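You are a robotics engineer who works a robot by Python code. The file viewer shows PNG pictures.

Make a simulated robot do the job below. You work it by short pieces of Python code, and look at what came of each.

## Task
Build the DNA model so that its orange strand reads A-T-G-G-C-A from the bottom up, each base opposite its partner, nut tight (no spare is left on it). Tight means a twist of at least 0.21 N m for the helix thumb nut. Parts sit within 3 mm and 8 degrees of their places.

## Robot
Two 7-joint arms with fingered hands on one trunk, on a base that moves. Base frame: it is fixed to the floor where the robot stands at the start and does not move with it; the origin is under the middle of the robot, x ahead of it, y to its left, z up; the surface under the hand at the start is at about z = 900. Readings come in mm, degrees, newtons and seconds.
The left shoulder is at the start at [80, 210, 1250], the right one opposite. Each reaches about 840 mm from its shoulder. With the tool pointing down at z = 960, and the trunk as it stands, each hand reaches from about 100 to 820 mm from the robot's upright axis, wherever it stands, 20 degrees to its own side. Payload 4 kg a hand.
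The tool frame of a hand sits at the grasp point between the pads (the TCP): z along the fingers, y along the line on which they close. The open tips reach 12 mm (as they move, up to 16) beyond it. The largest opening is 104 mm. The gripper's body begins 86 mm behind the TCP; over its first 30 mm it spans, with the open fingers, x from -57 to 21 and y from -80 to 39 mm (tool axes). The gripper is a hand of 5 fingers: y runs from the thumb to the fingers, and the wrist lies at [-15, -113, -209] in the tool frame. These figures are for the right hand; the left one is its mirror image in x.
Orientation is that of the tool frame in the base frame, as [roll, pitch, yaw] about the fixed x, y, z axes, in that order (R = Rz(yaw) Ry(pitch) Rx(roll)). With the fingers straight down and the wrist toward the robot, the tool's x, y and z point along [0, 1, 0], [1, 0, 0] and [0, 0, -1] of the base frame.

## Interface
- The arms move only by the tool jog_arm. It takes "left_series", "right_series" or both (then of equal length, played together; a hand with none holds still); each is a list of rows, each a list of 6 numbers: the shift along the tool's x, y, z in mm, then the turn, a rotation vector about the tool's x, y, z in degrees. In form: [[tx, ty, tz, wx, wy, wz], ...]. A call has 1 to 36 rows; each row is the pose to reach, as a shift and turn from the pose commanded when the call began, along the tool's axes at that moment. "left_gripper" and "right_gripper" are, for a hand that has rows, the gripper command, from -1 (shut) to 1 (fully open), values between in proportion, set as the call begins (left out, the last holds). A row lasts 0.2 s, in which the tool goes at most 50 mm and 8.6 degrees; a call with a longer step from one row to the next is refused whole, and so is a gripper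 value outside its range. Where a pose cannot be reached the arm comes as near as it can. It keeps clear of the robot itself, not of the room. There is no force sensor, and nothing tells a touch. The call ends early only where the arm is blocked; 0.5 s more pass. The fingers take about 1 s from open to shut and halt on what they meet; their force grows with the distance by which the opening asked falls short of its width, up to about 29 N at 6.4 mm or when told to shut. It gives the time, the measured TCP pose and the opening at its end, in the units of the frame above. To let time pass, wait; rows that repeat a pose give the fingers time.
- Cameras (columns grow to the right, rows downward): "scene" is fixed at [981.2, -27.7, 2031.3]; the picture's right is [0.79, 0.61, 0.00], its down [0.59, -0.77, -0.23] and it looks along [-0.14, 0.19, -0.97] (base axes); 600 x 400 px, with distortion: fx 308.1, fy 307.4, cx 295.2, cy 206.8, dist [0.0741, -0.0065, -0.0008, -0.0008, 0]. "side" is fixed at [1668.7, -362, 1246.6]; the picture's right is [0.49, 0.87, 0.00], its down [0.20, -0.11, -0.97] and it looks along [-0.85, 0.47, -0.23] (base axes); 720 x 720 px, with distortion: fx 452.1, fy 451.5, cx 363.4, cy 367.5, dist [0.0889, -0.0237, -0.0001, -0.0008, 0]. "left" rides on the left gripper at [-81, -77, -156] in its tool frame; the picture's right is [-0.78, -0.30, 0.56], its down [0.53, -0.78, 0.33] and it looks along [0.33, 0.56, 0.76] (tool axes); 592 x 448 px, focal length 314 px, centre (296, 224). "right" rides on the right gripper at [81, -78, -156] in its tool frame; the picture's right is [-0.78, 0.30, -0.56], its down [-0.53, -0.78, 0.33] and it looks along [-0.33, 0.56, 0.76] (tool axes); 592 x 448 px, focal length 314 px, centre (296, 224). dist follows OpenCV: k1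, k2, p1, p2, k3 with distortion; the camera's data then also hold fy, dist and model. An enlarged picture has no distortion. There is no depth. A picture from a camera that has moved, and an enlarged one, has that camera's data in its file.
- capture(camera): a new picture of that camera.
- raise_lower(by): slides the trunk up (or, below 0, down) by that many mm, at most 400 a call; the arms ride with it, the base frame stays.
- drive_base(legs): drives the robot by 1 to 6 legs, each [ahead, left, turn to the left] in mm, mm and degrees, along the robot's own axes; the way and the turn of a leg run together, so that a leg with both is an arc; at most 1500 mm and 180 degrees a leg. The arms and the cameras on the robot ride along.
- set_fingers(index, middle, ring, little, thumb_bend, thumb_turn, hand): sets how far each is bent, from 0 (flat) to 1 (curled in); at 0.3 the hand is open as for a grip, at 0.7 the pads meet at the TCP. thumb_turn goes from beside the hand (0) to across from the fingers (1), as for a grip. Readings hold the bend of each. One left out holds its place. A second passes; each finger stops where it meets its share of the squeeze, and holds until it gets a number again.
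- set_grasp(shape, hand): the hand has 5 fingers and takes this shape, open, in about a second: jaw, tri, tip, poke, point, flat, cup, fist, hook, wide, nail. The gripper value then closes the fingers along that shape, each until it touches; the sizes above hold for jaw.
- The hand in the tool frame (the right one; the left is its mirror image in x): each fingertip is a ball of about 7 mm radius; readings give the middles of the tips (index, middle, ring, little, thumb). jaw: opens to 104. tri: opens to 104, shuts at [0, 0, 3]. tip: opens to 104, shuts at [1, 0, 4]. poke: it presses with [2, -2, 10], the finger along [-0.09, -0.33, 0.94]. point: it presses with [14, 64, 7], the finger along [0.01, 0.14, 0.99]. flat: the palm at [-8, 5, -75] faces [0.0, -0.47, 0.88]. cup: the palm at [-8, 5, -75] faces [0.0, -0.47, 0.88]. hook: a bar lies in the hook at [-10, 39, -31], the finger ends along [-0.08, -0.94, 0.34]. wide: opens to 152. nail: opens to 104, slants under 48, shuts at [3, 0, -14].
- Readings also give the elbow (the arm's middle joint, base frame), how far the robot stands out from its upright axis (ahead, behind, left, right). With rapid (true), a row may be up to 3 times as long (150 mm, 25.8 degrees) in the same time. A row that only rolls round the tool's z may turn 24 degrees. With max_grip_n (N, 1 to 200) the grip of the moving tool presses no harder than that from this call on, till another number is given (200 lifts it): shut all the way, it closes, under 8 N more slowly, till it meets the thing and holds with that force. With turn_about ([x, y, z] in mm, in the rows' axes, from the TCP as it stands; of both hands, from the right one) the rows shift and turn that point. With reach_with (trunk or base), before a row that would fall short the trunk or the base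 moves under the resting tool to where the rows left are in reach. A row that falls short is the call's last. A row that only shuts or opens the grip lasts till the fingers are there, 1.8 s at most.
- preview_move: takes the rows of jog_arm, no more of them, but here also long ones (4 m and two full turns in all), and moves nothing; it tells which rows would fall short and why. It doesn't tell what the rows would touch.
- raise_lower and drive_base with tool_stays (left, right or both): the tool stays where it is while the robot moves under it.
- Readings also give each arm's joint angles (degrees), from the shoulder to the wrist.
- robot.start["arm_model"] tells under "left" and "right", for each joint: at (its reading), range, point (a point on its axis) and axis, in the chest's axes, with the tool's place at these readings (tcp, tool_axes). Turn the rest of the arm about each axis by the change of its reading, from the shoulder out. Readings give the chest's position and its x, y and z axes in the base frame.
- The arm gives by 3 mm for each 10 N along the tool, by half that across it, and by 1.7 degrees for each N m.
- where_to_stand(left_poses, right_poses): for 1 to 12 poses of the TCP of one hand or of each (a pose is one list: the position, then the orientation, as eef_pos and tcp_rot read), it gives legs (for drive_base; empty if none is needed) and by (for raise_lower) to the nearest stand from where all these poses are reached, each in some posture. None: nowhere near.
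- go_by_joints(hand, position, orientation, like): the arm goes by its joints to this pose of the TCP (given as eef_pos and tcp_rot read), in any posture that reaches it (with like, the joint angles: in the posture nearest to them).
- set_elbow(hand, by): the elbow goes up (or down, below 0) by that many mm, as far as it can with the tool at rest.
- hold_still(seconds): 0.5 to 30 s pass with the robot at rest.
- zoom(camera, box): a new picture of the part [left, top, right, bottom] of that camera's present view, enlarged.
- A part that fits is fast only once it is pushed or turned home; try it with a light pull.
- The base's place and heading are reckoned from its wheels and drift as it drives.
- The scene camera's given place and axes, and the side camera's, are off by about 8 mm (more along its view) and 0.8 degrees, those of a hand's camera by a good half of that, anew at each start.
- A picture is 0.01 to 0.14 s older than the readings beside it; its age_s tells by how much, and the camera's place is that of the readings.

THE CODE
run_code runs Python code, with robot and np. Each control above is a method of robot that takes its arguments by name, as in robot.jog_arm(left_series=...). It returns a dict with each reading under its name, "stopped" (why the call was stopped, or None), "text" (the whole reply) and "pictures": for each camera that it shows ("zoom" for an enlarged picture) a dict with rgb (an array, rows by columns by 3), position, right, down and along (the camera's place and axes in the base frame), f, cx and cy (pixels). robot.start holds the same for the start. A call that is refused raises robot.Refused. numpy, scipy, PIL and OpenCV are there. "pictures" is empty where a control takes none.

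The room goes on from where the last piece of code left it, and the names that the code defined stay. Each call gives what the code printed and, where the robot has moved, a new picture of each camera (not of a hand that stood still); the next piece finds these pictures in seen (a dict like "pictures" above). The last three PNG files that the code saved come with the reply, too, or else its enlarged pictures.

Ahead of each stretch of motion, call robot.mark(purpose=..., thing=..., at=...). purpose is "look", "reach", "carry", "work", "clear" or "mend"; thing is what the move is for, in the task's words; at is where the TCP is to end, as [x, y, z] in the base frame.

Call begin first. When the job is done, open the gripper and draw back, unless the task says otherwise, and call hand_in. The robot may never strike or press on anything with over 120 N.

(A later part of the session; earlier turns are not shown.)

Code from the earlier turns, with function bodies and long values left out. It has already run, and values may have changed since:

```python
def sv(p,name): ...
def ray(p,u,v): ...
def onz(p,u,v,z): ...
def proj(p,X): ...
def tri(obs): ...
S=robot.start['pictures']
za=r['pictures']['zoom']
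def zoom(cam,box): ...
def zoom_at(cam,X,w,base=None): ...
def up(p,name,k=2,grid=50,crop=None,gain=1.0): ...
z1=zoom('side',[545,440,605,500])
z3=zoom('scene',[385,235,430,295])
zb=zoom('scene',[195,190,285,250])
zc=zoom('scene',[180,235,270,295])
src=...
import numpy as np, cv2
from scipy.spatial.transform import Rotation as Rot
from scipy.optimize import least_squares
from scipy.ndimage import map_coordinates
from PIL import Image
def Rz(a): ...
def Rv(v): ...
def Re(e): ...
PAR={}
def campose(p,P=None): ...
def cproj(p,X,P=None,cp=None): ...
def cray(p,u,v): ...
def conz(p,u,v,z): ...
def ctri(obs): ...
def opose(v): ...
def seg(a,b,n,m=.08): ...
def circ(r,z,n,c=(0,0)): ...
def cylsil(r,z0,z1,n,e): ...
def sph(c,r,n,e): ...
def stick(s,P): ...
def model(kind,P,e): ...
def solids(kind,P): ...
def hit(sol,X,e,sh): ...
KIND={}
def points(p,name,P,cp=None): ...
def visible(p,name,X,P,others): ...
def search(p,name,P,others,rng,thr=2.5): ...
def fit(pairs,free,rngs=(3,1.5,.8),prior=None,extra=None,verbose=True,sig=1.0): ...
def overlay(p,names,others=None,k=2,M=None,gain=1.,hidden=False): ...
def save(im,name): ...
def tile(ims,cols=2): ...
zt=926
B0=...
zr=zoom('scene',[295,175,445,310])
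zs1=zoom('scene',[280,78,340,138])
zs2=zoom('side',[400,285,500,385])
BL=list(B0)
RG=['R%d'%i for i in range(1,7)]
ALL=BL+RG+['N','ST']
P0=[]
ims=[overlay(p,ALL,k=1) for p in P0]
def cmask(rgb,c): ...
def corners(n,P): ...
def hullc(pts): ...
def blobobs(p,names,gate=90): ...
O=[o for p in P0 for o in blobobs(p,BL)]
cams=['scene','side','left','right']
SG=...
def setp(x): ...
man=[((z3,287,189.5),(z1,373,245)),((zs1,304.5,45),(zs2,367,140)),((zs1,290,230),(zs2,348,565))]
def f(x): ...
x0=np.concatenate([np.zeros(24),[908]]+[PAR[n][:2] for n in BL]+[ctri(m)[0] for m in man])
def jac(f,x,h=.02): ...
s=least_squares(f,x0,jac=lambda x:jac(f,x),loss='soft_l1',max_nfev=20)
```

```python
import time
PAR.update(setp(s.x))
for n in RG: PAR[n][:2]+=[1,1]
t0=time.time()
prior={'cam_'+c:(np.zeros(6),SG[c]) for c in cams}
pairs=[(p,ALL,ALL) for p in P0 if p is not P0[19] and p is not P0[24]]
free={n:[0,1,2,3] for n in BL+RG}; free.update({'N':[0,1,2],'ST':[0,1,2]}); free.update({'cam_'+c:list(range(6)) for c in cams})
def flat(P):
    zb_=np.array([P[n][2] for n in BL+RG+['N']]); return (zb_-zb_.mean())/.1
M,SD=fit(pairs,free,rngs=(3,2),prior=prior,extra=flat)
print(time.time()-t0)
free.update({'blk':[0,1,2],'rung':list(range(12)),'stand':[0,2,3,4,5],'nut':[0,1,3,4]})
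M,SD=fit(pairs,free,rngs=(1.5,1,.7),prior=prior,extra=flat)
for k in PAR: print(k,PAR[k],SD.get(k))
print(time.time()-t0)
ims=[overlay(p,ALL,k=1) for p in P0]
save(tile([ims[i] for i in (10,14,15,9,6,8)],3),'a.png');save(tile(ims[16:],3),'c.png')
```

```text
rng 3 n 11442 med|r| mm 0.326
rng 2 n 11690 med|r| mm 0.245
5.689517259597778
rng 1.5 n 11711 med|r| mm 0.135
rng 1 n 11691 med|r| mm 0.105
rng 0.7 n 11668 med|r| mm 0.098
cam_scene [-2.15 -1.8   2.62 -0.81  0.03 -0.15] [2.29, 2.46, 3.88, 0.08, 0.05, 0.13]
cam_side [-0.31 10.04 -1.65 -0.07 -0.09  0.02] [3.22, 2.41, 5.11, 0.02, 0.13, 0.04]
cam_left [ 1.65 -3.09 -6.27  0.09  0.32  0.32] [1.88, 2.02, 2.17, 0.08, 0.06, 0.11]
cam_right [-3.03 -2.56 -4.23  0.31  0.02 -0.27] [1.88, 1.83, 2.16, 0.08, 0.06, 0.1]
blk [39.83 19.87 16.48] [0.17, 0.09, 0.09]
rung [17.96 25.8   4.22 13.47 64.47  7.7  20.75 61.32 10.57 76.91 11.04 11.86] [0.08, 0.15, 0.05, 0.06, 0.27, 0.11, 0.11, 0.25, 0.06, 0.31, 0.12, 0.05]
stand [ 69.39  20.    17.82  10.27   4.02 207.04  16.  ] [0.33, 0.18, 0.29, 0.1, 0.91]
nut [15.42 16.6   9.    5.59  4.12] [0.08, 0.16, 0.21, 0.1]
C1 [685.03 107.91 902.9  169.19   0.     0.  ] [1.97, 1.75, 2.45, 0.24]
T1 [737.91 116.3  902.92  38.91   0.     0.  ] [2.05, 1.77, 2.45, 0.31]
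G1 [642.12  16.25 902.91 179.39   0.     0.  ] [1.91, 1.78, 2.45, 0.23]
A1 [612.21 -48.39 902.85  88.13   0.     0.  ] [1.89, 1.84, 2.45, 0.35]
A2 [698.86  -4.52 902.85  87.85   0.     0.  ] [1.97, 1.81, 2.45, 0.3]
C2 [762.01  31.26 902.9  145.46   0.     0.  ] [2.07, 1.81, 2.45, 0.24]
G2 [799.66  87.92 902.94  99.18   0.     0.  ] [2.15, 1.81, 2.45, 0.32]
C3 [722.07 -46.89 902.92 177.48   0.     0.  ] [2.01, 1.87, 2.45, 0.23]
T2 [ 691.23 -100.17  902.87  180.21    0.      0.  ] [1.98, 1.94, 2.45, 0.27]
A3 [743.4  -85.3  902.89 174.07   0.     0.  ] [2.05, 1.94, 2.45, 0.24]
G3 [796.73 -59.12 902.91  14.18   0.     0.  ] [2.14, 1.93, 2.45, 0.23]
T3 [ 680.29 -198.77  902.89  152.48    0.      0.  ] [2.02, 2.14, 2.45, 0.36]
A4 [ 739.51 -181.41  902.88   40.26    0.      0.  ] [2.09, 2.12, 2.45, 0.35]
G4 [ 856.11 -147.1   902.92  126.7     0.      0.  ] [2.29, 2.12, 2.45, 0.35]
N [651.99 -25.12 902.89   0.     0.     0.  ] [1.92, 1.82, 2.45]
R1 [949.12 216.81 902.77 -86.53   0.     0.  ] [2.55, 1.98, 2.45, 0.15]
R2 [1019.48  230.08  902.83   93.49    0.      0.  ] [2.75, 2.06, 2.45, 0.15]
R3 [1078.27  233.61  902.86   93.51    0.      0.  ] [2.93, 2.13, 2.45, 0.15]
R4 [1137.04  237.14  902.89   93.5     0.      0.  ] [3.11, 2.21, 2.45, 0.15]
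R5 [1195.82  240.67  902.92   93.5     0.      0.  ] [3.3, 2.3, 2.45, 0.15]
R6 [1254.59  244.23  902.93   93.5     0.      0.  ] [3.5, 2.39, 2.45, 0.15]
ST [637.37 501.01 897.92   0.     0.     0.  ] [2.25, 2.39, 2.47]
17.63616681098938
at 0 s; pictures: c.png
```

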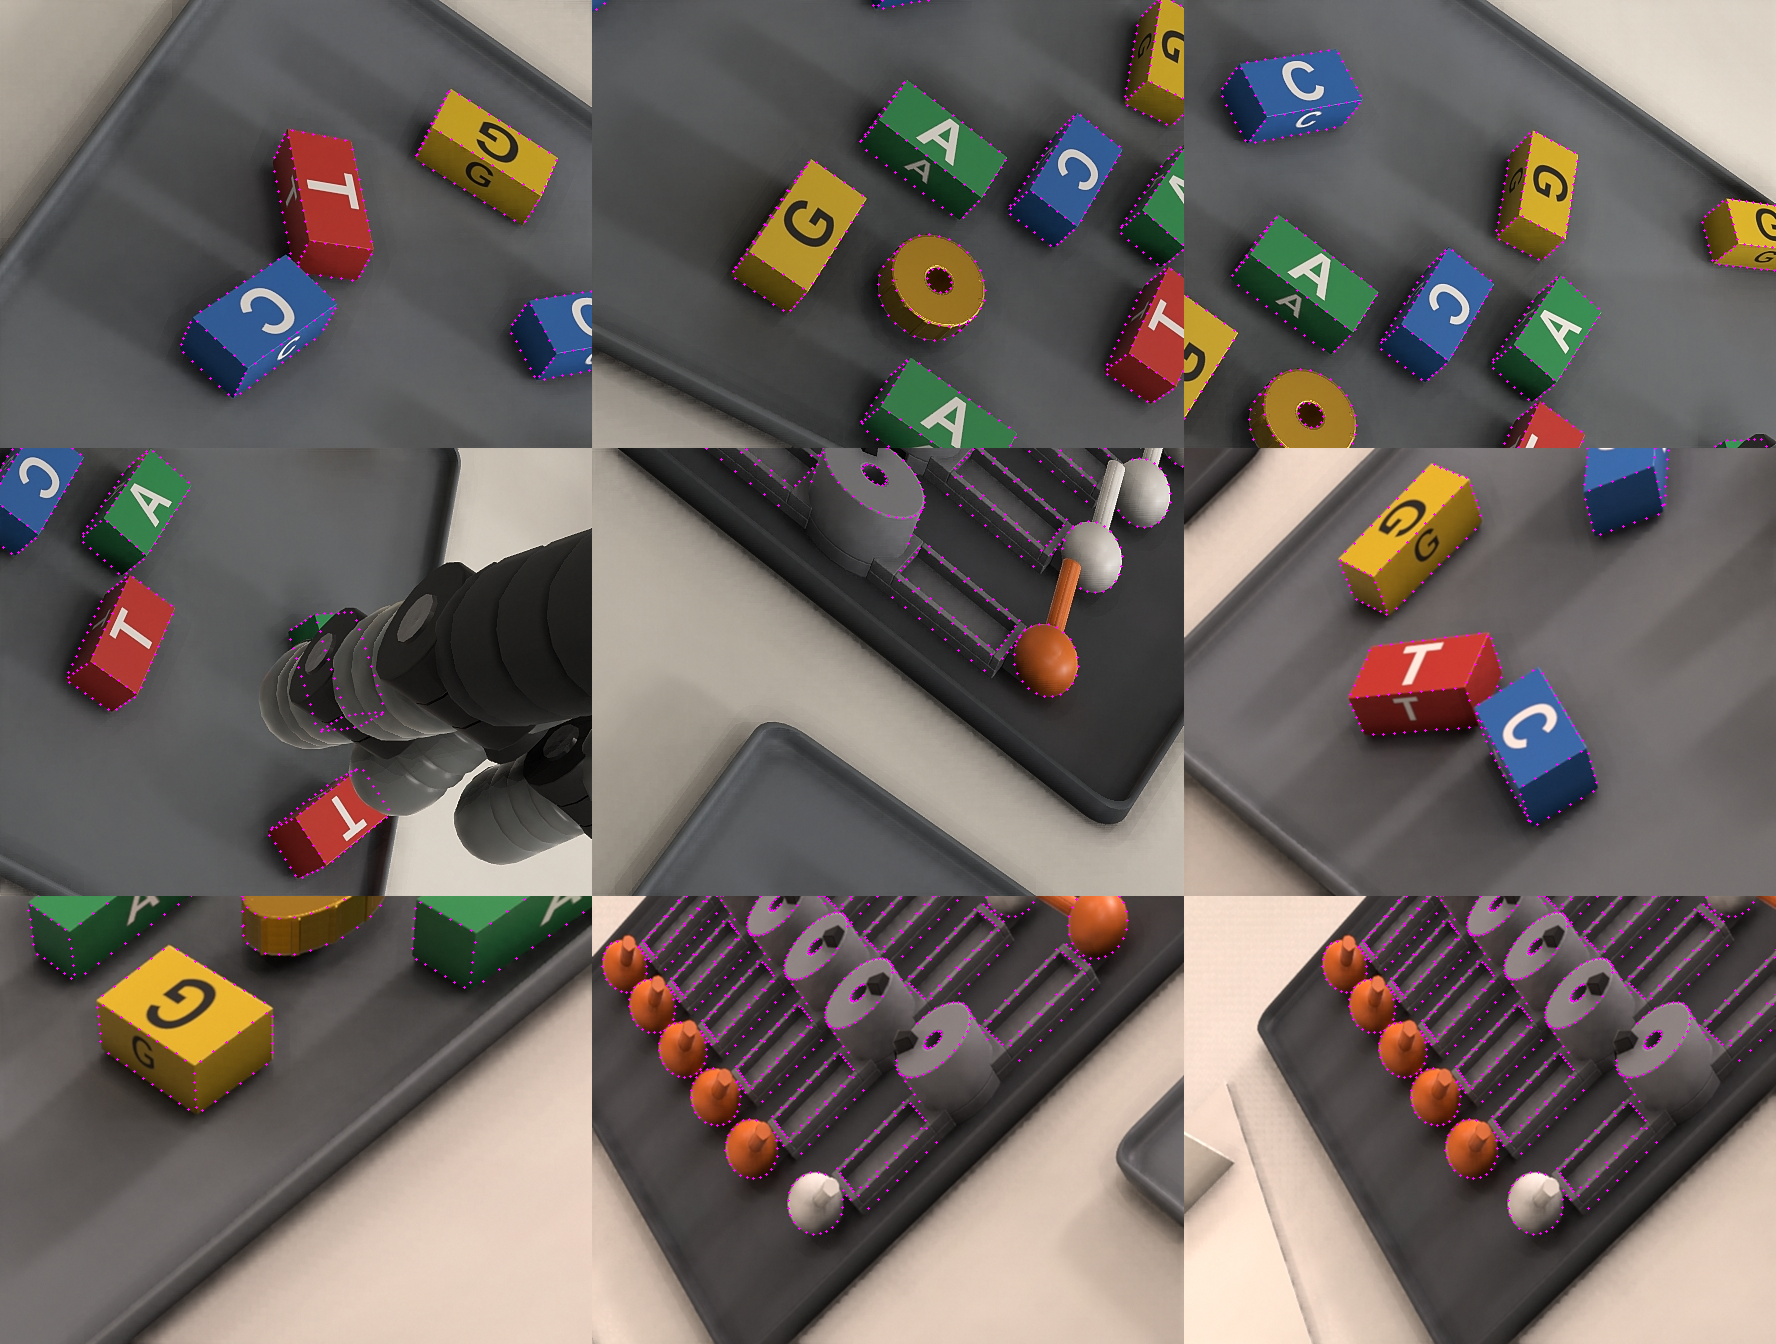

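```python
save(overlay(P0[16],ALL,k=2,gain=1.5),'a1.png');save(overlay(P0[10],ALL,k=2)[400:1100],'a2.png');save(overlay(P0[15],ALL,k=2)[100:1300,300:1100],'a3.png')
```

```text
at 0 s; pictures: a1.png, a2.png, a3.png
```

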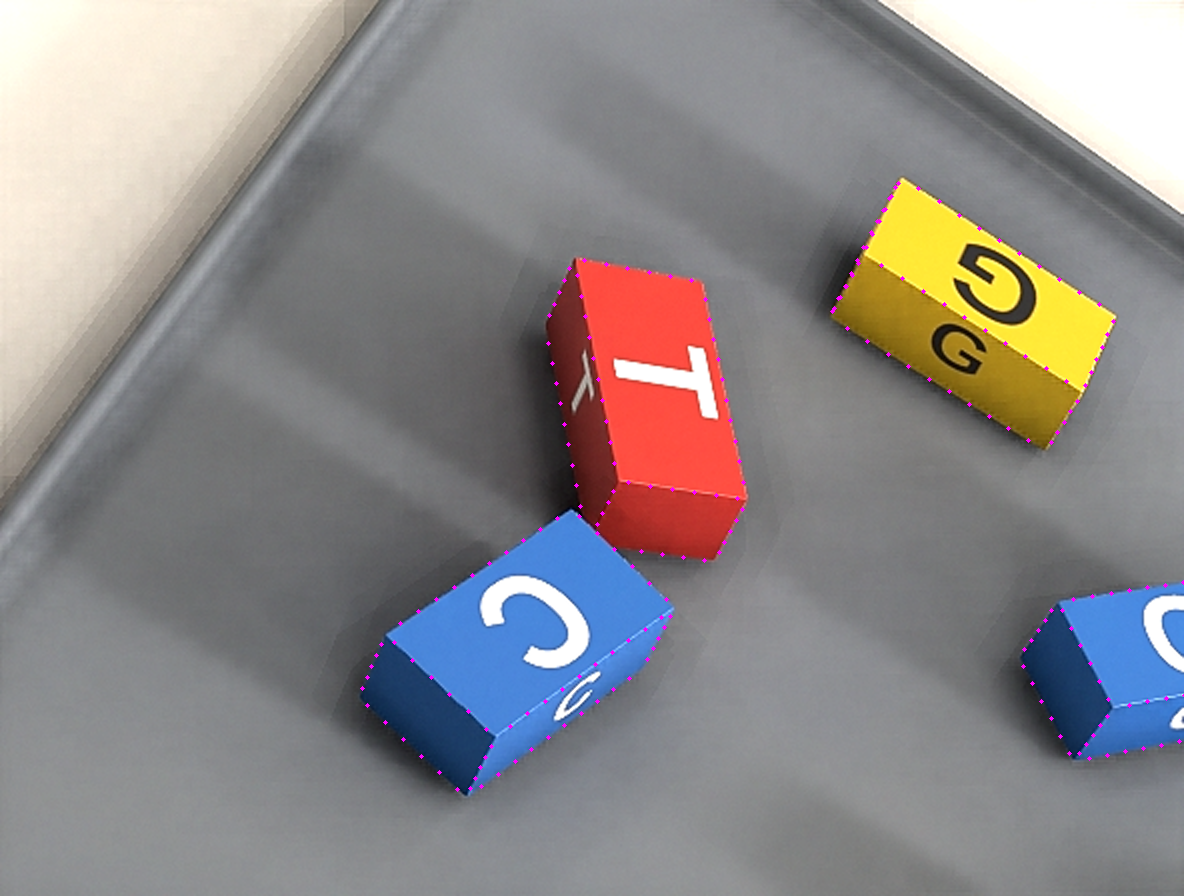

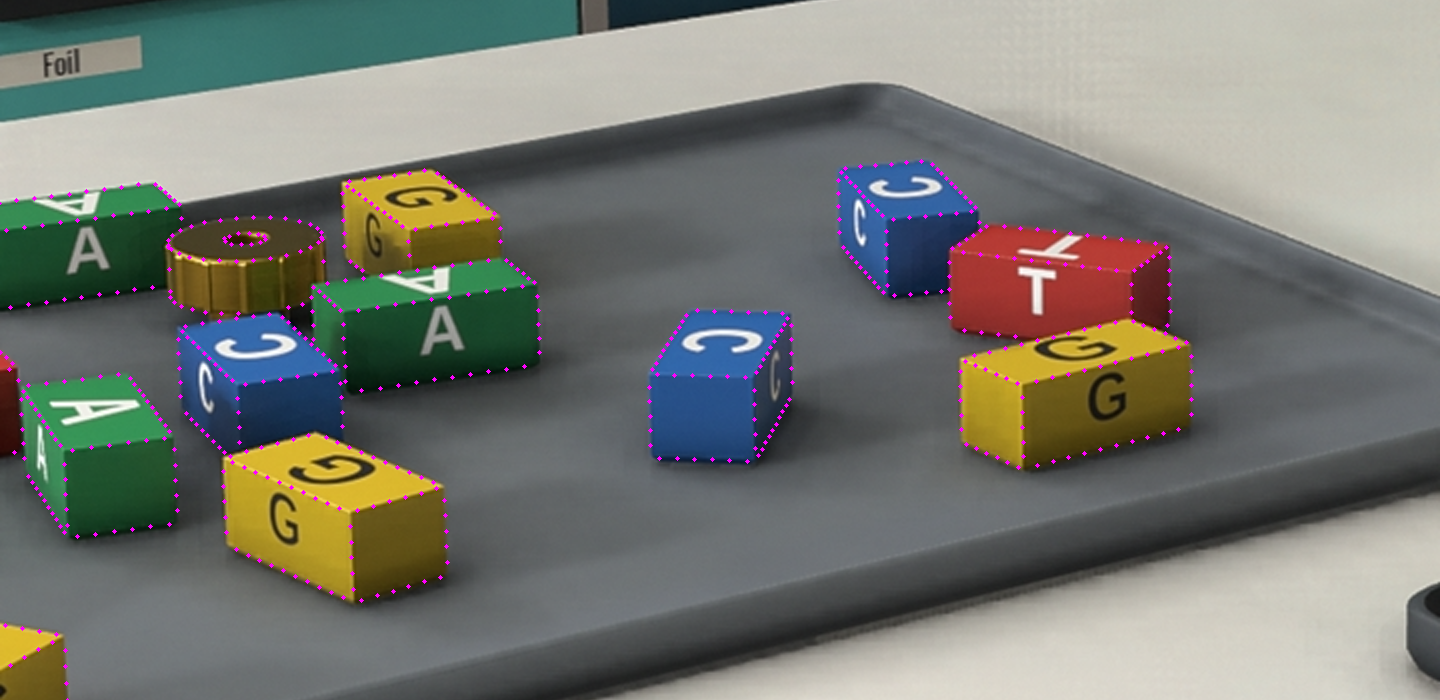

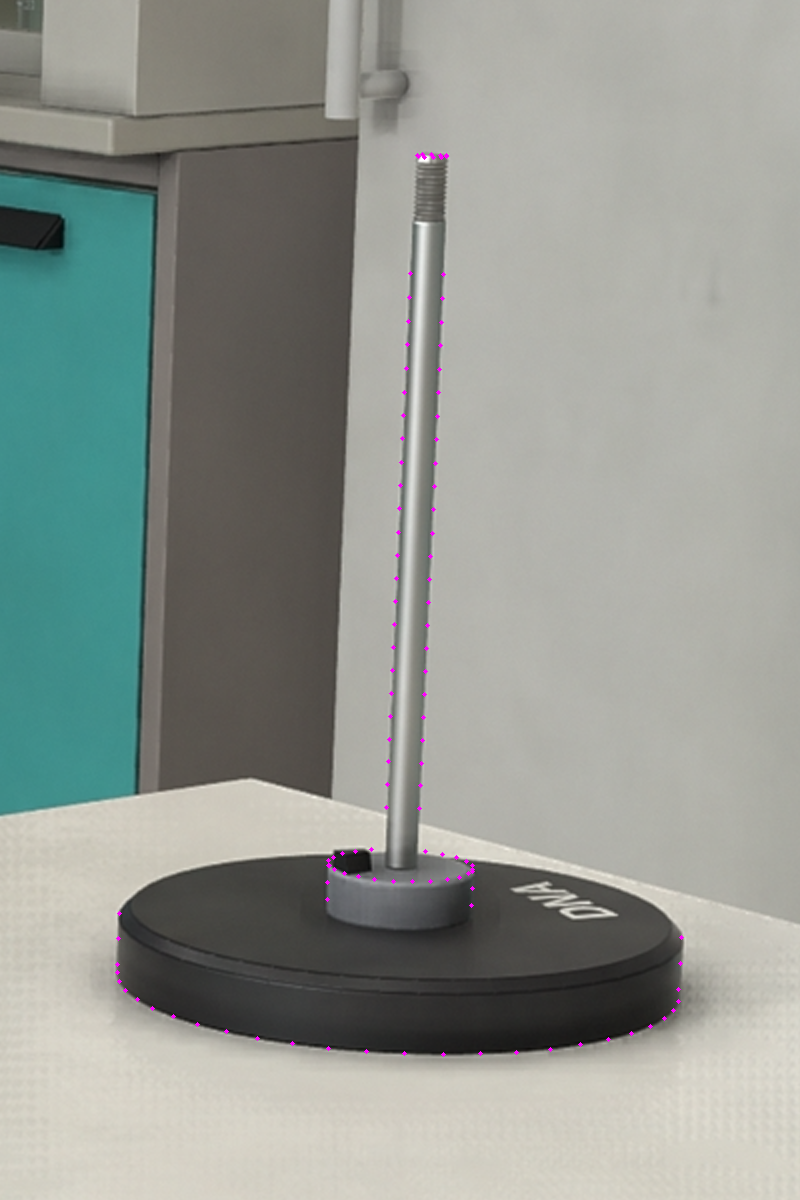

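```python
src2=r'''
AM=robot.start['arm_model']
KM={h:dict(at=np.array(AM[h]['at']),rg=np.array(AM[h]['range']),pt=np.array(AM[h]['point']),ax=np.array(AM[h]['axis'])/np.linalg.norm(AM[h]['axis'],axis=1)[:,None],tcp=np.array(AM[h]['tcp']),R=Rot.from_matrix(np.array(AM[h]['tool_axes']).T).as_matrix()) for h in ('left','right')}
def rod(a,t):
    K=np.array([[0,-a[2],a[1]],[a[2],0,-a[0]],[-a[1],a[0],0]]);return np.eye(3)+np.sin(t)*K+(1-np.cos(t))*K@K
def fk(h,q):
    m=KM[h];R=np.eye(3);t=np.zeros(3);pts=[];axs=[]
    for i in range(7):
        pts.append(R@m['pt'][i]+t);axs.append(R@m['ax'][i])
        Q=rod(m['ax'][i],np.radians(q[i]-m['at'][i]));t=t+R@(m['pt'][i]-Q@m['pt'][i]);R=R@Q
    return R@m['tcp']+t,R@m['R'],np.array(pts),np.array(axs)
def rlog(R):
    v=np.array([R[2,1]-R[1,2],R[0,2]-R[2,0],R[1,0]-R[0,1]])/2;s=np.linalg.norm(v);c=(np.trace(R)-1)/2
    if s<1e-6: return v if c>0 else Rot.from_matrix(R).as_rotvec()
    return v/s*np.arctan2(s,c)
def ik(h,p,R,q0,its=60,center=.0,marg=2):
    rg=KM[h]['rg'];lo=rg[:,0]+marg;hi=rg[:,1]-marg;q=np.clip(np.array(q0,float),lo,hi)
    for it in range(its):
        t,Q,pts,axs=fk(h,q);e=np.concatenate([(p-t)/200,rlog(R@Q.T)])
        if np.abs(e).max()<1e-3 and (center==0 or it>12): break
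        J=np.concatenate([np.cross(axs,t-pts)/200,axs],1).T
        u=(q-rg.mean(1))/((rg[:,1]-rg[:,0])/2);g=-center*u**5*(it<its-15)
        w=np.ones(7)
        for _ in range(3):
            Jw=J*w;Ji=Jw.T@np.linalg.inv(Jw@Jw.T+2e-3*np.eye(6));dq=w*(Ji@e+(np.eye(7)-Ji@Jw)@g)
            bad=((q>=hi-1e-6)&(dq>0))|((q<=lo+1e-6)&(dq<0))
            if not bad.any(): break
            w[bad]=0
        dq=np.degrees(dq);dq*=min(1,20/(np.abs(dq).max()+1e-9));q=np.clip(q+dq,lo,hi)
    t,Q,pts,axs=fk(h,q)
    return q,np.linalg.norm(p-t)+200*np.linalg.norm(rlog(R@Q.T)),pts
def TR(h,psi,lean=0.,pitch=0.):
    """tool y points along heading psi; lean>0: index side up (turn about the pinch line)"""
    R=Rz(psi)@np.array([[0,1,0],[1,0,0],[0,0,-1.]])
    return R@Rv([0,lean if h=='right' else -lean,0])@Rv([pitch,0,0])
def tochest(st,p,R):
    Z=Rz(st[2]);return Z.T@(np.array(p,float)-[st[0],st[1],st[3]]),Z.T@R
def fromchest(st,p): return np.array(p)@Rz(st[2]).T+[st[0],st[1],st[3]]
'''
open('kin.py','w').write(src2); exec(src2)
print(TR('right',0,30)[:,0],TR('left',0,30)[:,0])
for h in KM:
    t,R,pts,axs=fk(h,np.zeros(7));print(h,t,'\n',R,'\n',pts,'\n',axs)
zk=zoom('scene',[296,104,320,124]);up(zk,'a1.png',2,gain=1.6)
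zcard=zoom('side',[480,270,720,480]);up(zcard,'a2.png',1)
zcard2=zoom('scene',[335,110,505,240]);up(zcard2,'a3.png',2)
```

```text
[0.   0.87 0.5 ] [ 0.    0.87 -0.5 ]
left [  44.04  194.47 -834.92] 
 [[-0.   0.8 -0.6]
 [ 1.   0.   0. ]
 [ 0.  -0.6 -0.8]] 
 [[  77.5   207.8    70.6 ]
 [  77.64  207.99    0.6 ]
 [  77.86  208.12  -89.39]
 [  58.26  208.52 -299.49]
 [  78.43  208.7  -395.48]
 [  78.84  209.06 -599.45]
 [  78.96  209.17 -669.41]] 
 [[-0. -0.  1.]
 [ 0. -1. -0.]
 [-0. -0.  1.]
 [ 0. -1. -0.]
 [-0. -0.  1.]
 [ 0. -1. -0.]
 [-0. -0.  1.]]
right [  44.02 -195.72 -835.63] 
 [[-0.   0.8 -0.6]
 [ 1.   0.   0. ]
 [ 0.  -0.6 -0.8]] 
 [[  77.5  -212.2    69.9 ]
 [  77.65 -212.15   -0.1 ]
 [  77.8  -211.98  -90.12]
 [  58.18 -211.58 -300.15]
 [  78.35 -211.44 -396.14]
 [  78.83 -211.1  -600.15]
 [  78.96 -210.92 -670.17]] 
 [[ 0.  0. -1.]
 [ 0. -1. -0.]
 [ 0.  0. -1.]
 [ 0. -1. -0.]
 [ 0.  0. -1.]
 [ 0. -1. -0.]
 [ 0.  0. -1.]]
at 0 s; pictures: a1.png, a2.png, a3.png
```

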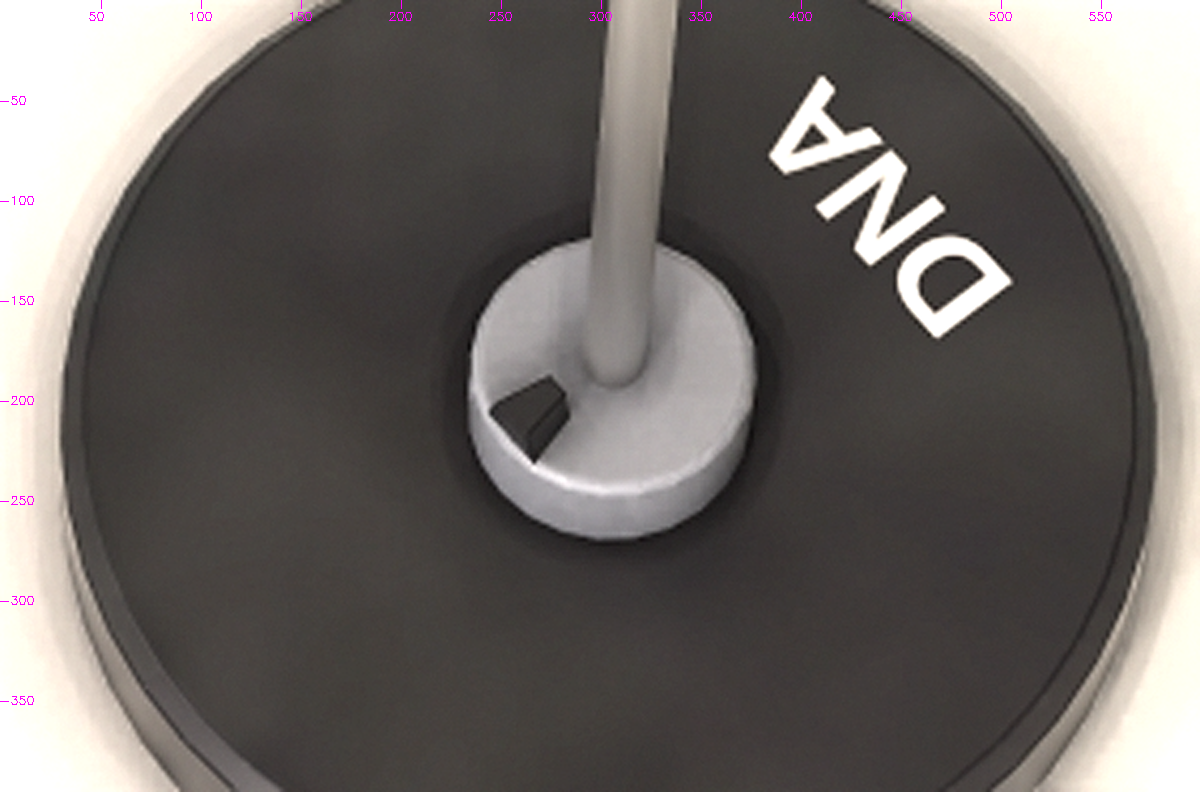

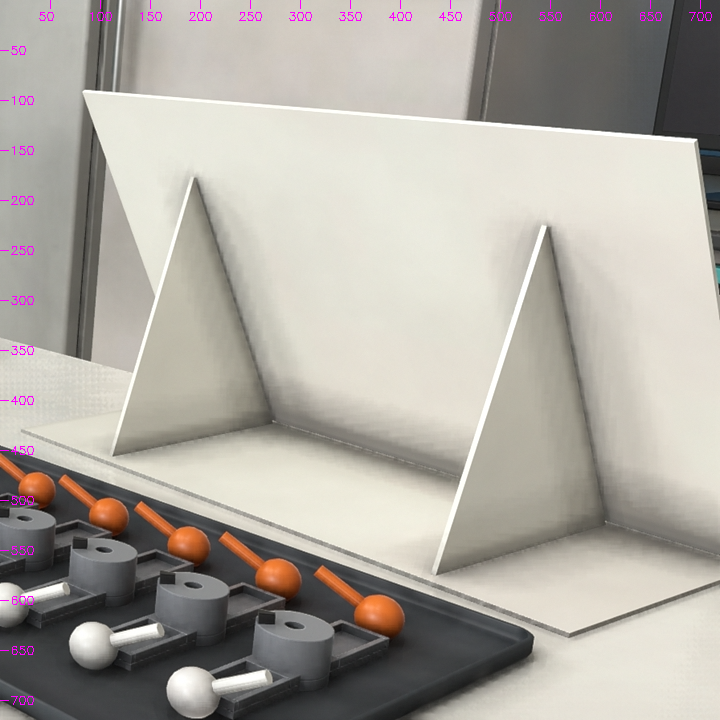

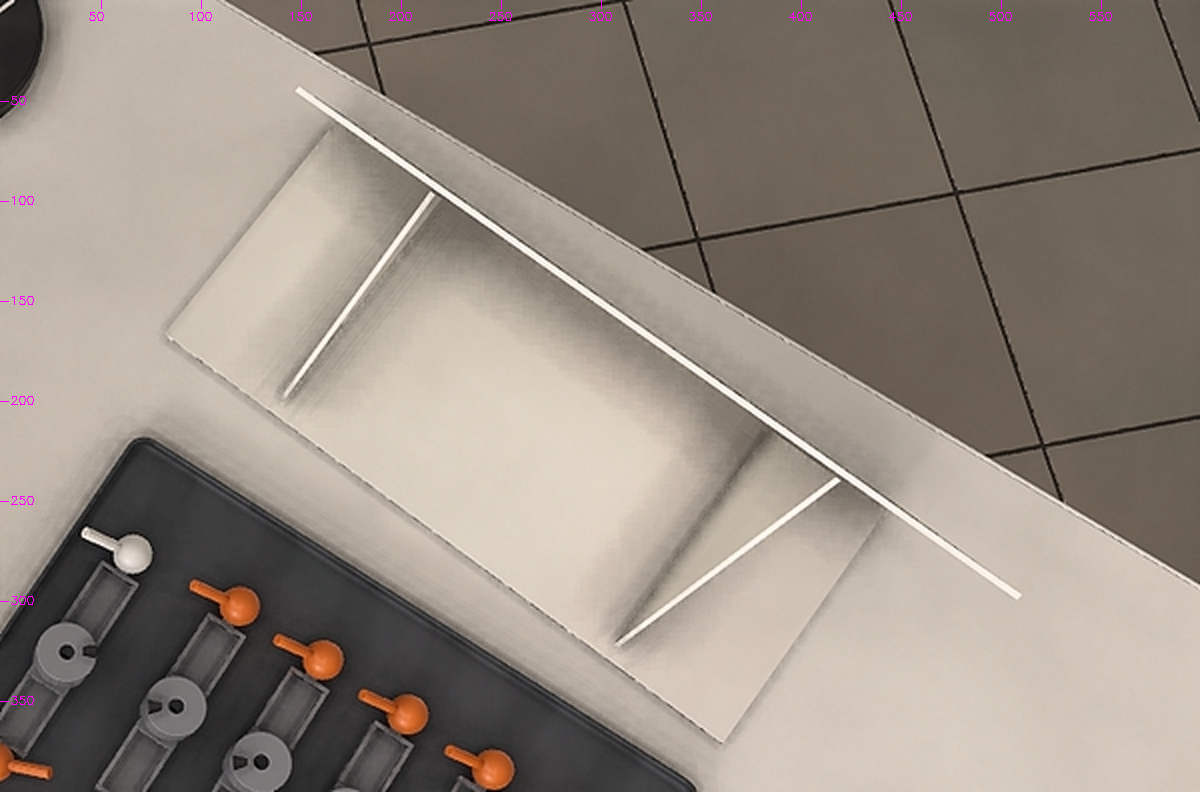

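```python
st=PAR['ST'];zc_=st[2]+30.3
for uv,dz in (((245,204),4),((263,217),4),((274,187.5),4),((283,196),4),((266.5,231),0)):
    v=conz(zk,*uv,zc_+dz)-st[:3];print(v,np.hypot(*v[:2]),np.degrees(np.arctan2(v[1],v[0]))%360)
print('card',ctri([(zcard,84,92),(zcard2,148.5,44.5)]),ctri([(zcard,696,140),(zcard2,509.5,298)]))
print('foot',conz(zcard2,83,168,899),conz(zcard2,360,371,899),conz(zcard2,165,65,899),conz(zcard2,441,257,899))
print('edge',conz(zcard2,130,12,898),conz(zcard2,590,288,898),conz(za|{'cam':'scene'},399,85,898),conz(za|{'cam':'scene'},160,390,898))
for uv,dz in (((272,186),4),((272,193),4),((256,183),4),((256,198),4)):
    v=(conz(z3,*uv,PAR['R6'][2]+26+dz)-PAR['R6'][:3])@Rz(93.5);print(v,np.hypot(*v[:2]),np.degrees(np.arctan2(v[1],v[0]))%360)
zq=zoom('scene',[110,120,230,220]);up(zq,'a1.png',2,gain=1.5)
zq2=zoom('right',[40,250,420,448]);up(zq2,'a2.png',2,gain=1.5)
zq3=zoom('left',[320,170,592,370]);up(zq3,'a3.png',2,gain=1.3)
```

```text
[ -7.25 -16.3   34.3 ] 17.83457067741249 246.0277459210193
[ -1.52 -16.39  34.3 ] 16.457523105570232 264.68848508023166
[-4.26 -8.24 34.3 ] 9.278951132347764 242.692170407653
[-1.06 -8.73 34.3 ] 8.795496227488327 263.0750676004915
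[  0.26 -17.05  30.3 ] 17.05551467107192 270.86185460737744
card (array([ 877.03,  468.34, 1160.69]), [0.12, 0.12]) (array([1295.62,  461.32, 1162.06]), [0.06, 0.06])
foot [878.4  426.21 899.  ] [1294.3   419.88  899.  ] [880.3  606.94 899.  ] [1298.29  603.05  899.  ]
edge [800.53 641.93 898.  ] [1464.55  681.85  898.  ] [428.85 617.79 898.  ] [ 495.9  -482.84  898.  ]
[-3.69  8.44 30.  ] 9.213811444066568 113.6097737568702
[-6.85  6.63 30.  ] 9.53552894855531 135.91830257066286
[-7.07 16.2  30.  ] 17.676203303373963 113.5940172234914
[-13.84  12.31  30.  ] 18.52136614932342 138.3364817581863
at 0 s; pictures: a1.png, a2.png, a3.png
```

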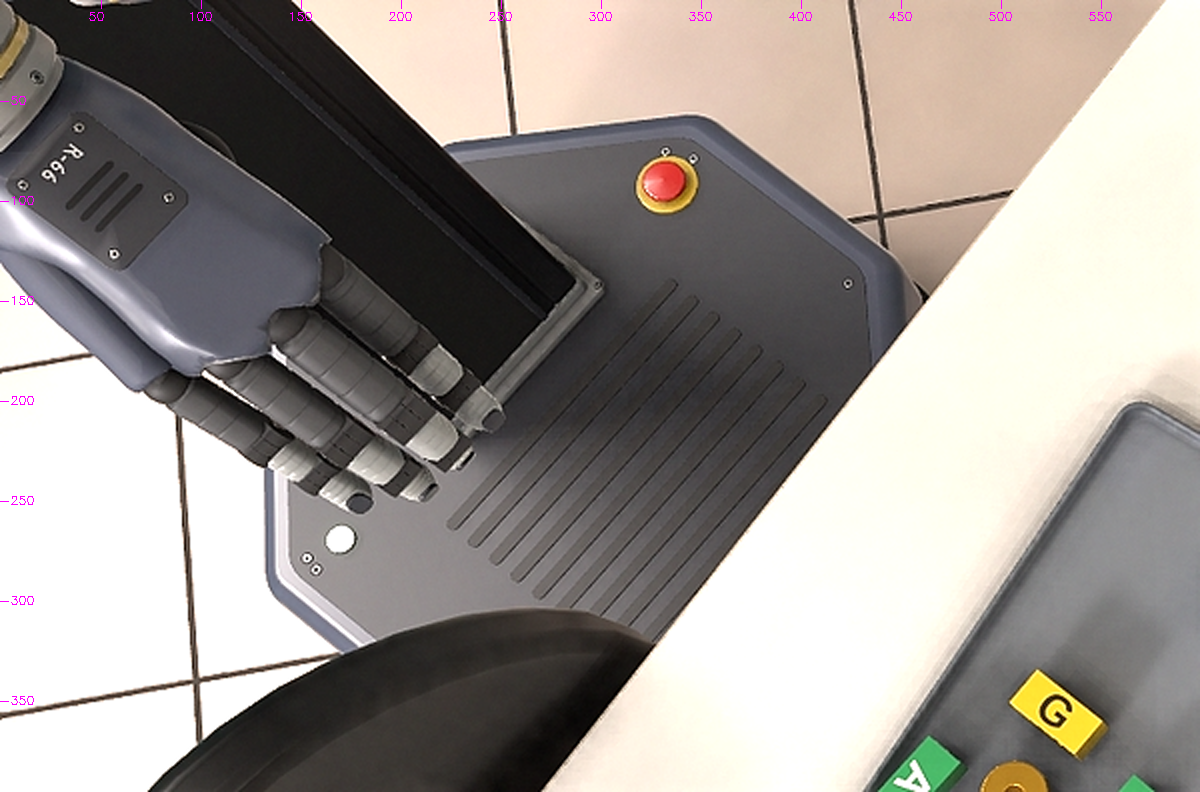

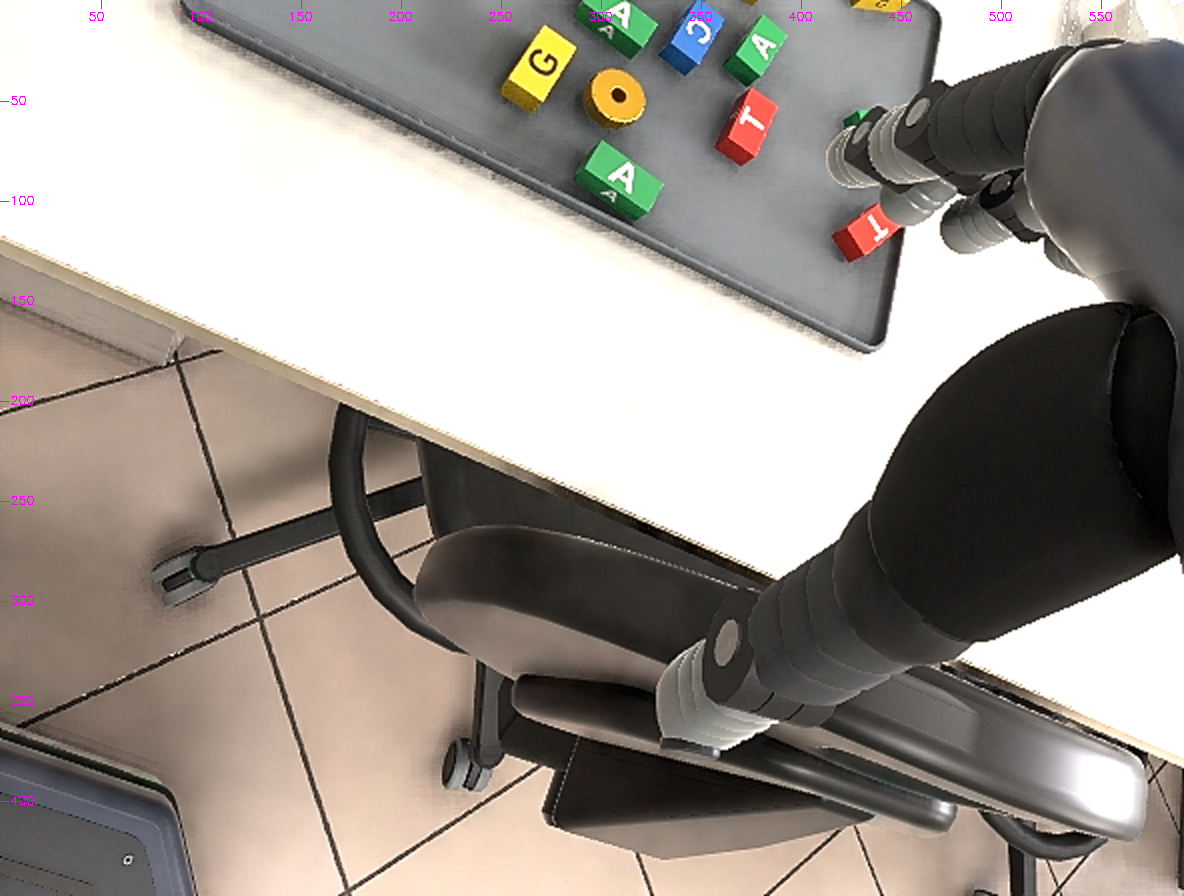

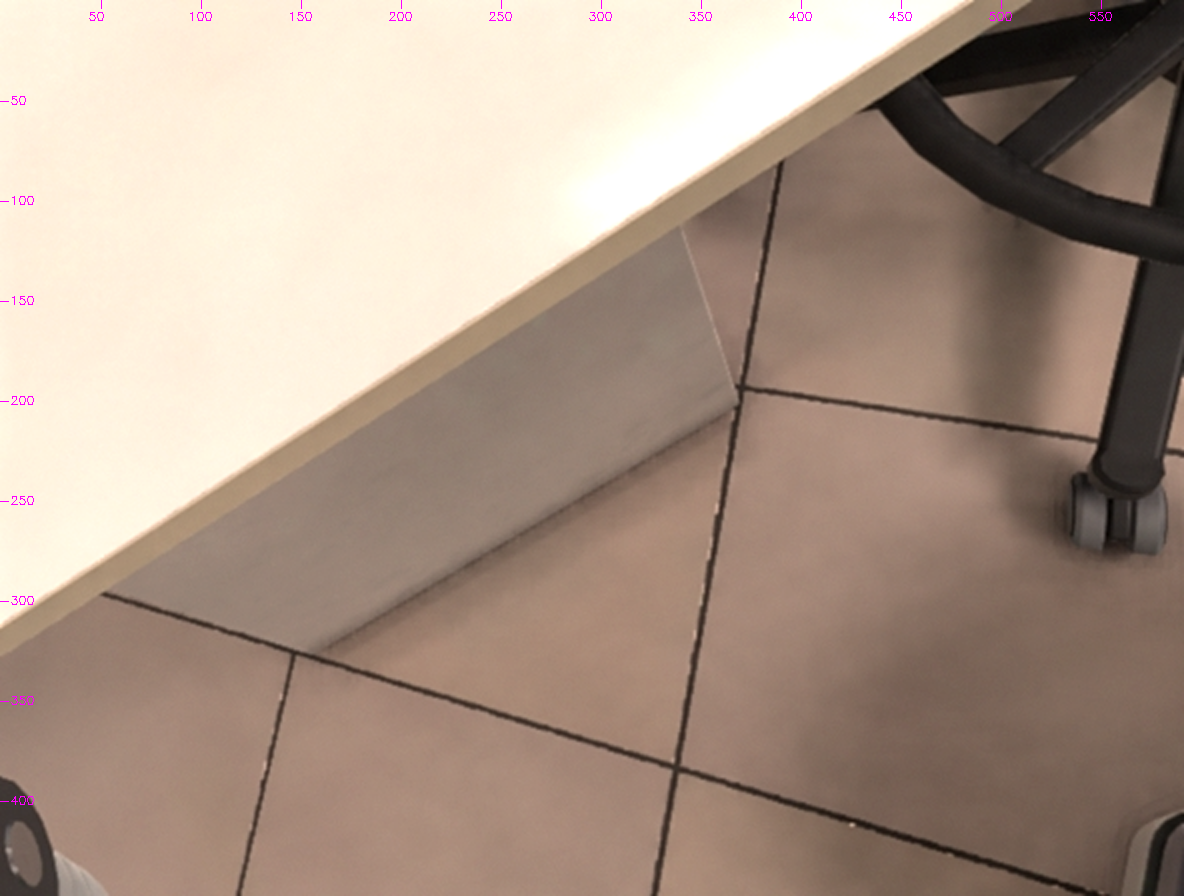

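```python
for z in (150,200,250):
    print(z,[conz(zq,*uv,z)[:2].round() for uv in ((346,58),(452,140),(133,293),(225,72),(300,143),(255,197))],[conz(zq2,*uv,z)[:2].round() for uv in ((90,398),(0,362))],[conz(zq3,*uv,z)[:2].round() for uv in ((570,415),)])
print('cab',[conz(zq3,*uv,0).round() for uv in ((156,325),(368,202),(53,297))],conz(zq2,85,181,0))
print('caster',conz(zq3,557,270,20),conz(zq2,80,290,30),'ring',conz(zq3,480,85,300),conz(zq2,165,240,300))
print('back',[conz(zq2,*uv,z).round() for uv,z in (((208,298),850),((570,400),1020))], ctri([(S['scene'],106,244),(S['side'],150,338)]))
for pos,rot in (([1254,244,920],[180,0,90]),([1196,241,920],[180,0,90]),([1137,237,920],[180,0,90])):
    r=robot.where_to_stand(left_poses=[pos+rot]); print(r['text'][:400])
```

```text
150 [array([-155.,  247.]), array([ 79., 245.]), array([-150., -259.]), array([-296.,  106.]), array([-113.,   90.]), array([-108.,  -23.])] [array([ 252., -116.]), array([259.,  50.])] [array([254., 111.])]
200 [array([-125.,  240.]), array([103., 238.]), array([-120., -252.]), array([-262.,  103.]), array([-84.,  87.]), array([-79., -23.])] [array([ 256., -109.]), array([263.,  49.])] [array([256., 116.])]
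250 [array([-95., 232.]), array([127., 231.]), array([ -90., -246.]), array([-229.,   99.]), array([-55.,  84.]), array([-50., -23.])] [array([ 260., -103.]), array([266.,  49.])] [array([258., 121.])]
cab [array([589., 544.,   0.]), array([611., 132.,   0.]), array([726., 708.,   0.])] [618.58 126.77   0.  ]
caster [408.89  -6.71  20.  ] [410.94   1.3   30.  ] ring [600.99 -27.3  300.  ] [526.64 -67.81 300.  ]
back [array([404., -69., 850.]), array([ 428., -358., 1020.])] (array([ 447.39, -300.48, 1047.76]), [13.0, 13.0])
legs: None
by: None
legs: [[300.0, 300.0, 0.0], [0.0, 0.0, -60.0]]
by: -100.0
legs: [[300.0, 300.0, 0.0], [0.0, 0.0, -60.0]]
by: -100.0
at 0 s; pictures: scene, side
```

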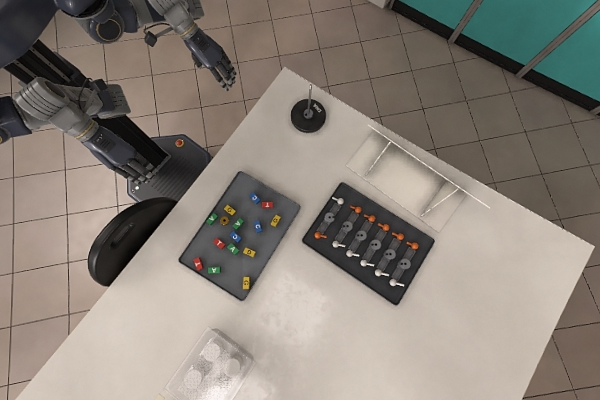

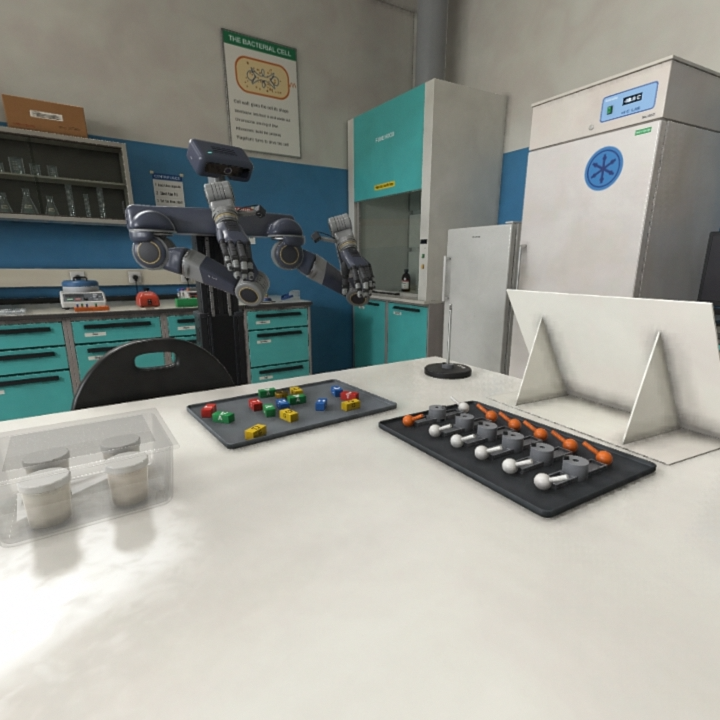

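```python
src3=r'''
R0T=np.array([[0,.7974,-.6034],[1,0,0],[0,-.6034,-.7974]])
def Ry_(a):
    c,s=np.cos(a),np.sin(a);return np.array([[c,0,s],[0,1,0],[-s,0,c]])
SW=np.radians(np.arange(-180,180,6.))
def aik(h,p,R,sw=SW,wsign=-1):
    """chest-frame pose -> joints for each swivel; returns q(n,7), elbow(n,3), wrist, extension"""
    s=1 if h=='left' else -1
    Sh=np.array([77.7,208. if s>0 else -212.,0]);W=p+R@np.array([15.*s,-113,-209]);d=W-Sh;D=np.linalg.norm(d);L=300.67
    if D>2*L-1: return None
    q4=2*np.arccos(D/2/L)+2*np.arctan(20/300)*(-1)
    u=np.array([-20,0,-300.]);f0=np.array([20,0,-300.])
    q4=2*np.arccos(D/2/L)-2*np.arctan(20/300);R4=Ry_(-q4);w0=u+R4@f0
    a=w0/np.linalg.norm(w0);b=u-a*(u@a);b/=np.linalg.norm(b);F0=np.stack([a,b,np.cross(a,b)],1)
    A=d/D;dn=np.array([0,0,-1.])+A*A[2];dn/=np.linalg.norm(dn);o=np.cross(A,dn)*s
    B=np.cos(sw)[:,None]*dn+np.sin(sw)[:,None]*o
    F=np.stack([np.tile(A,(len(sw),1)),B,np.cross(A,B)],2);Rs=F@F0.T
    def zyz(M,sg):
        be=sg*np.arccos(np.clip(M[:,2,2],-1,1));return np.arctan2(sg*M[:,1,2],sg*M[:,0,2]),be,np.arctan2(sg*M[:,2,1],-sg*M[:,2,0])
    a1,b1,c1=zyz(Rs,-1)
    Rw=np.transpose(Rs@R4,(0,2,1))@R@R0T.T
    a2,b2,c2=zyz(Rw,-wsign)
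    q=np.degrees(np.stack([s*a1,-b1,s*c1,0*a1+q4,s*a2,-b2,s*c2],1))
    return q,Sh+Rs@u,W,D
def segd(P,a,b):
    t=np.clip(((P-a)*(b-a)).sum(-1)/((b-a)**2).sum(-1),0,1);return np.linalg.norm(P-a-t[...,None]*(b-a),axis=-1)
def obst(P,top=1110):
    """distance of points to table, tower, card, chair back"""
    d1=P[...,2]-898+np.maximum(430-P[...,0],0)*2
    r=np.maximum(np.hypot(P[...,0]-637,P[...,1]-501)-85,0);d2=np.hypot(r,np.maximum(P[...,2]-top,0))
    d3=np.linalg.norm(np.maximum(np.maximum([875,445,890]-P,P-[1300,610,1163]),0),axis=-1)
    d4=np.linalg.norm(np.maximum(np.maximum([390,-500,800]-P,P-[470,-60,1050]),0),axis=-1)
    return np.minimum(np.minimum(d1,d2),np.minimum(d3,d4))
def score(h,st,p,R,wsign=-1,full=False):
    pc,Rc=tochest(st,p,R);r=aik(h,pc,Rc,wsign=wsign)
    if r is None: return (-99,None,None,None) if not full else None
    q,E,W,D=r;rg=KM[h]['rg'];m=np.minimum(q-rg[:,0],rg[:,1]-q);m[:,3]=np.minimum((q[:,3]-8)*1.5,(147-q[:,3])*1.5);m=m.min(1)
    s=1 if h=='left' else -1
    Ew=fromchest(st,E);Ww=fromchest(st,W);Sw=fromchest(st,[78,210*s,0]);t=np.linspace(0,1,6)[:,None,None]
    cl=np.minimum(obst(Ew+(Ww-Ew)*t).min(0),obst(Ew+(Sw-Ew)*t).min(0))-60
    body=np.linalg.norm(np.maximum(np.maximum([-220,-90,-900]-E,E-[-40,90,300]),0),axis=1)-70
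    sc=np.minimum(np.minimum(m,cl/2),body/2);i=sc.argmax()
    if full: return sc,q,Ew,m,cl
    return sc[i],q[i],Ew[i],np.degrees(SW[i])
'''
open('kin2.py','w').write(src3); exec(src3)
h='right';q=np.array(robot.start['right_joint angles']);t,R,pts,_=fk(h,q);r=aik(h,t,R);i=np.linalg.norm(r[1]-pts[3],axis=1).argmin();print(q,r[0][i],np.degrees(SW[i]))
h='left';q=np.array(robot.start['left_joint angles']);t,R,pts,_=fk(h,q);r=aik(h,t,R);i=np.linalg.norm(r[1]-pts[3],axis=1).argmin();print(q,r[0][i],np.degrees(SW[i]))
stn=(305,320,0,1300)
for stn in ((305,320,0,1250),(305,320,0,1400),(290,320,25,1350)):
  print(stn)
  for h in ('left','right'):
    for ws in (-1,1):
        print(h,ws,'stand ',[int(score(h,stn,[637,501,1000],TR(h,a),ws)[0]) for a in range(-180,180,20)])
    print(h,-1,'blocks',[int(score(h,stn,[720,0,915],TR(h,a),-1)[0]) for a in range(-180,180,20)])
r=robot.preview_move(right_series=[[0,100,0,0,0,0],[0,200,100,0,0,30]]);print(r['text'])
```

```text
[ -63.7   72.9   32.8  109.1  -65.8 -115.3  -19.2] [ -63.4    72.85   32.55  109.07  -65.42 -115.37  -19.05] -36.0
[-101.6  -66.5  133.9  126.2   70.6 -107.1   26.7] [  79.7    68.12  -47.52  126.11   71.71 -105.16   27.39] 48.00000000000001
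(305, 320, 0, 1250)
left -1 stand  [20, 21, 21, 21, 21, 21, 21, 17, 8, 4, 7, 15, 12, 18, 21, 21, 21, 20]
left 1 stand  [20, 21, 21, 21, 21, 21, 17, 17, 8, 4, 7, 15, 16, 18, 21, 21, 21, 20]
left -1 blocks [-99, -99, -99, -99, 28, 41, 39, 40, 40, 28, -99, -99, -99, -99, -99, -99, -99, -99]
right -1 stand  [19, 10, 3, 0, 6, 15, 13, 18, 20, 21, 21, 21, 21, 21, 21, 21, 21, 21]
right 1 stand  [21, 10, 3, 0, 6, 16, 16, 18, 20, 21, 21, 21, 21, 17, 21, 21, 21, 21]
right -1 blocks [23, 29, 37, 38, 36, 43, 44, 43, 41, 34, 29, 25, 27, 32, 37, 32, 25, 22]
(305, 320, 0, 1400)
left -1 stand  [21, 21, 21, 21, 21, 21, 21, 18, 12, 9, 11, 15, 16, 20, 21, 21, 21, 21]
left 1 stand  [21, 21, 21, 21, 21, 21, 20, 13, 1, -13, 0, 10, 16, 20, 21, 21, 21, 21]
left -1 blocks [-99, -99, -99, -99, -99, -6, 17, 17, -5, -99, -99, -99, -99, -99, -99, -99, -99, -99]
right -1 stand  [21, -99, -99, -99, -99, 21, 19, 21, 21, 21, 21, 21, 21, 21, 21, 21, 21, 21]
right 1 stand  [21, -99, -99, -99, -99, 21, 21, 21, 21, 21, 21, 20, 21, 21, 21, 21, 21, 21]
right -1 blocks [24, 32, 38, 44, 48, 42, 34, 29, 28, 34, 37, 28, 28, 35, 40, 34, 28, 16]
(290, 320, 25, 1350)
left -1 stand  [21, 21, 21, 21, 21, 21, 21, 21, 21, 21, 21, 21, 21, 19, 21, 21, 21, 21]
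left 1 stand  [21, 21, 21, 21, 21, 21, 21, 21, 20, 12, 20, 21, 21, 21, 21, 21, 21, 21]
left -1 blocks [-99, -99, -99, -99, -99, -99, -99, -99, -99, -99, -99, -99, -99, -99, -99, -99, -99, -99]
right -1 stand  [21, 21, 21, 16, 21, 21, 21, 18, 19, 21, 21, 21, 21, 21, 21, 21, 21, 21]
right 1 stand  [21, 21, 21, 18, 21, 21, 21, 21, 21, 21, 21, 20, 15, 21, 21, 21, 21, 21]
right -1 blocks [30, 36, 37, 30, 41, 33, 23, 19, 22, 30, 27, 20, 13, 6, 12, 16, 20, 26]
every row is in reach
right fingertips at the last pose, as now bent (base frame): [[678.0, -66.0, 1090.0], [670.0, -81.0, 1089.0], [662.0, -96.0, 1093.0], [653.0, -108.0, 1112.0], [574.0, -12.0, 1091.0]]
at 0 s; pictures: scene, side
```

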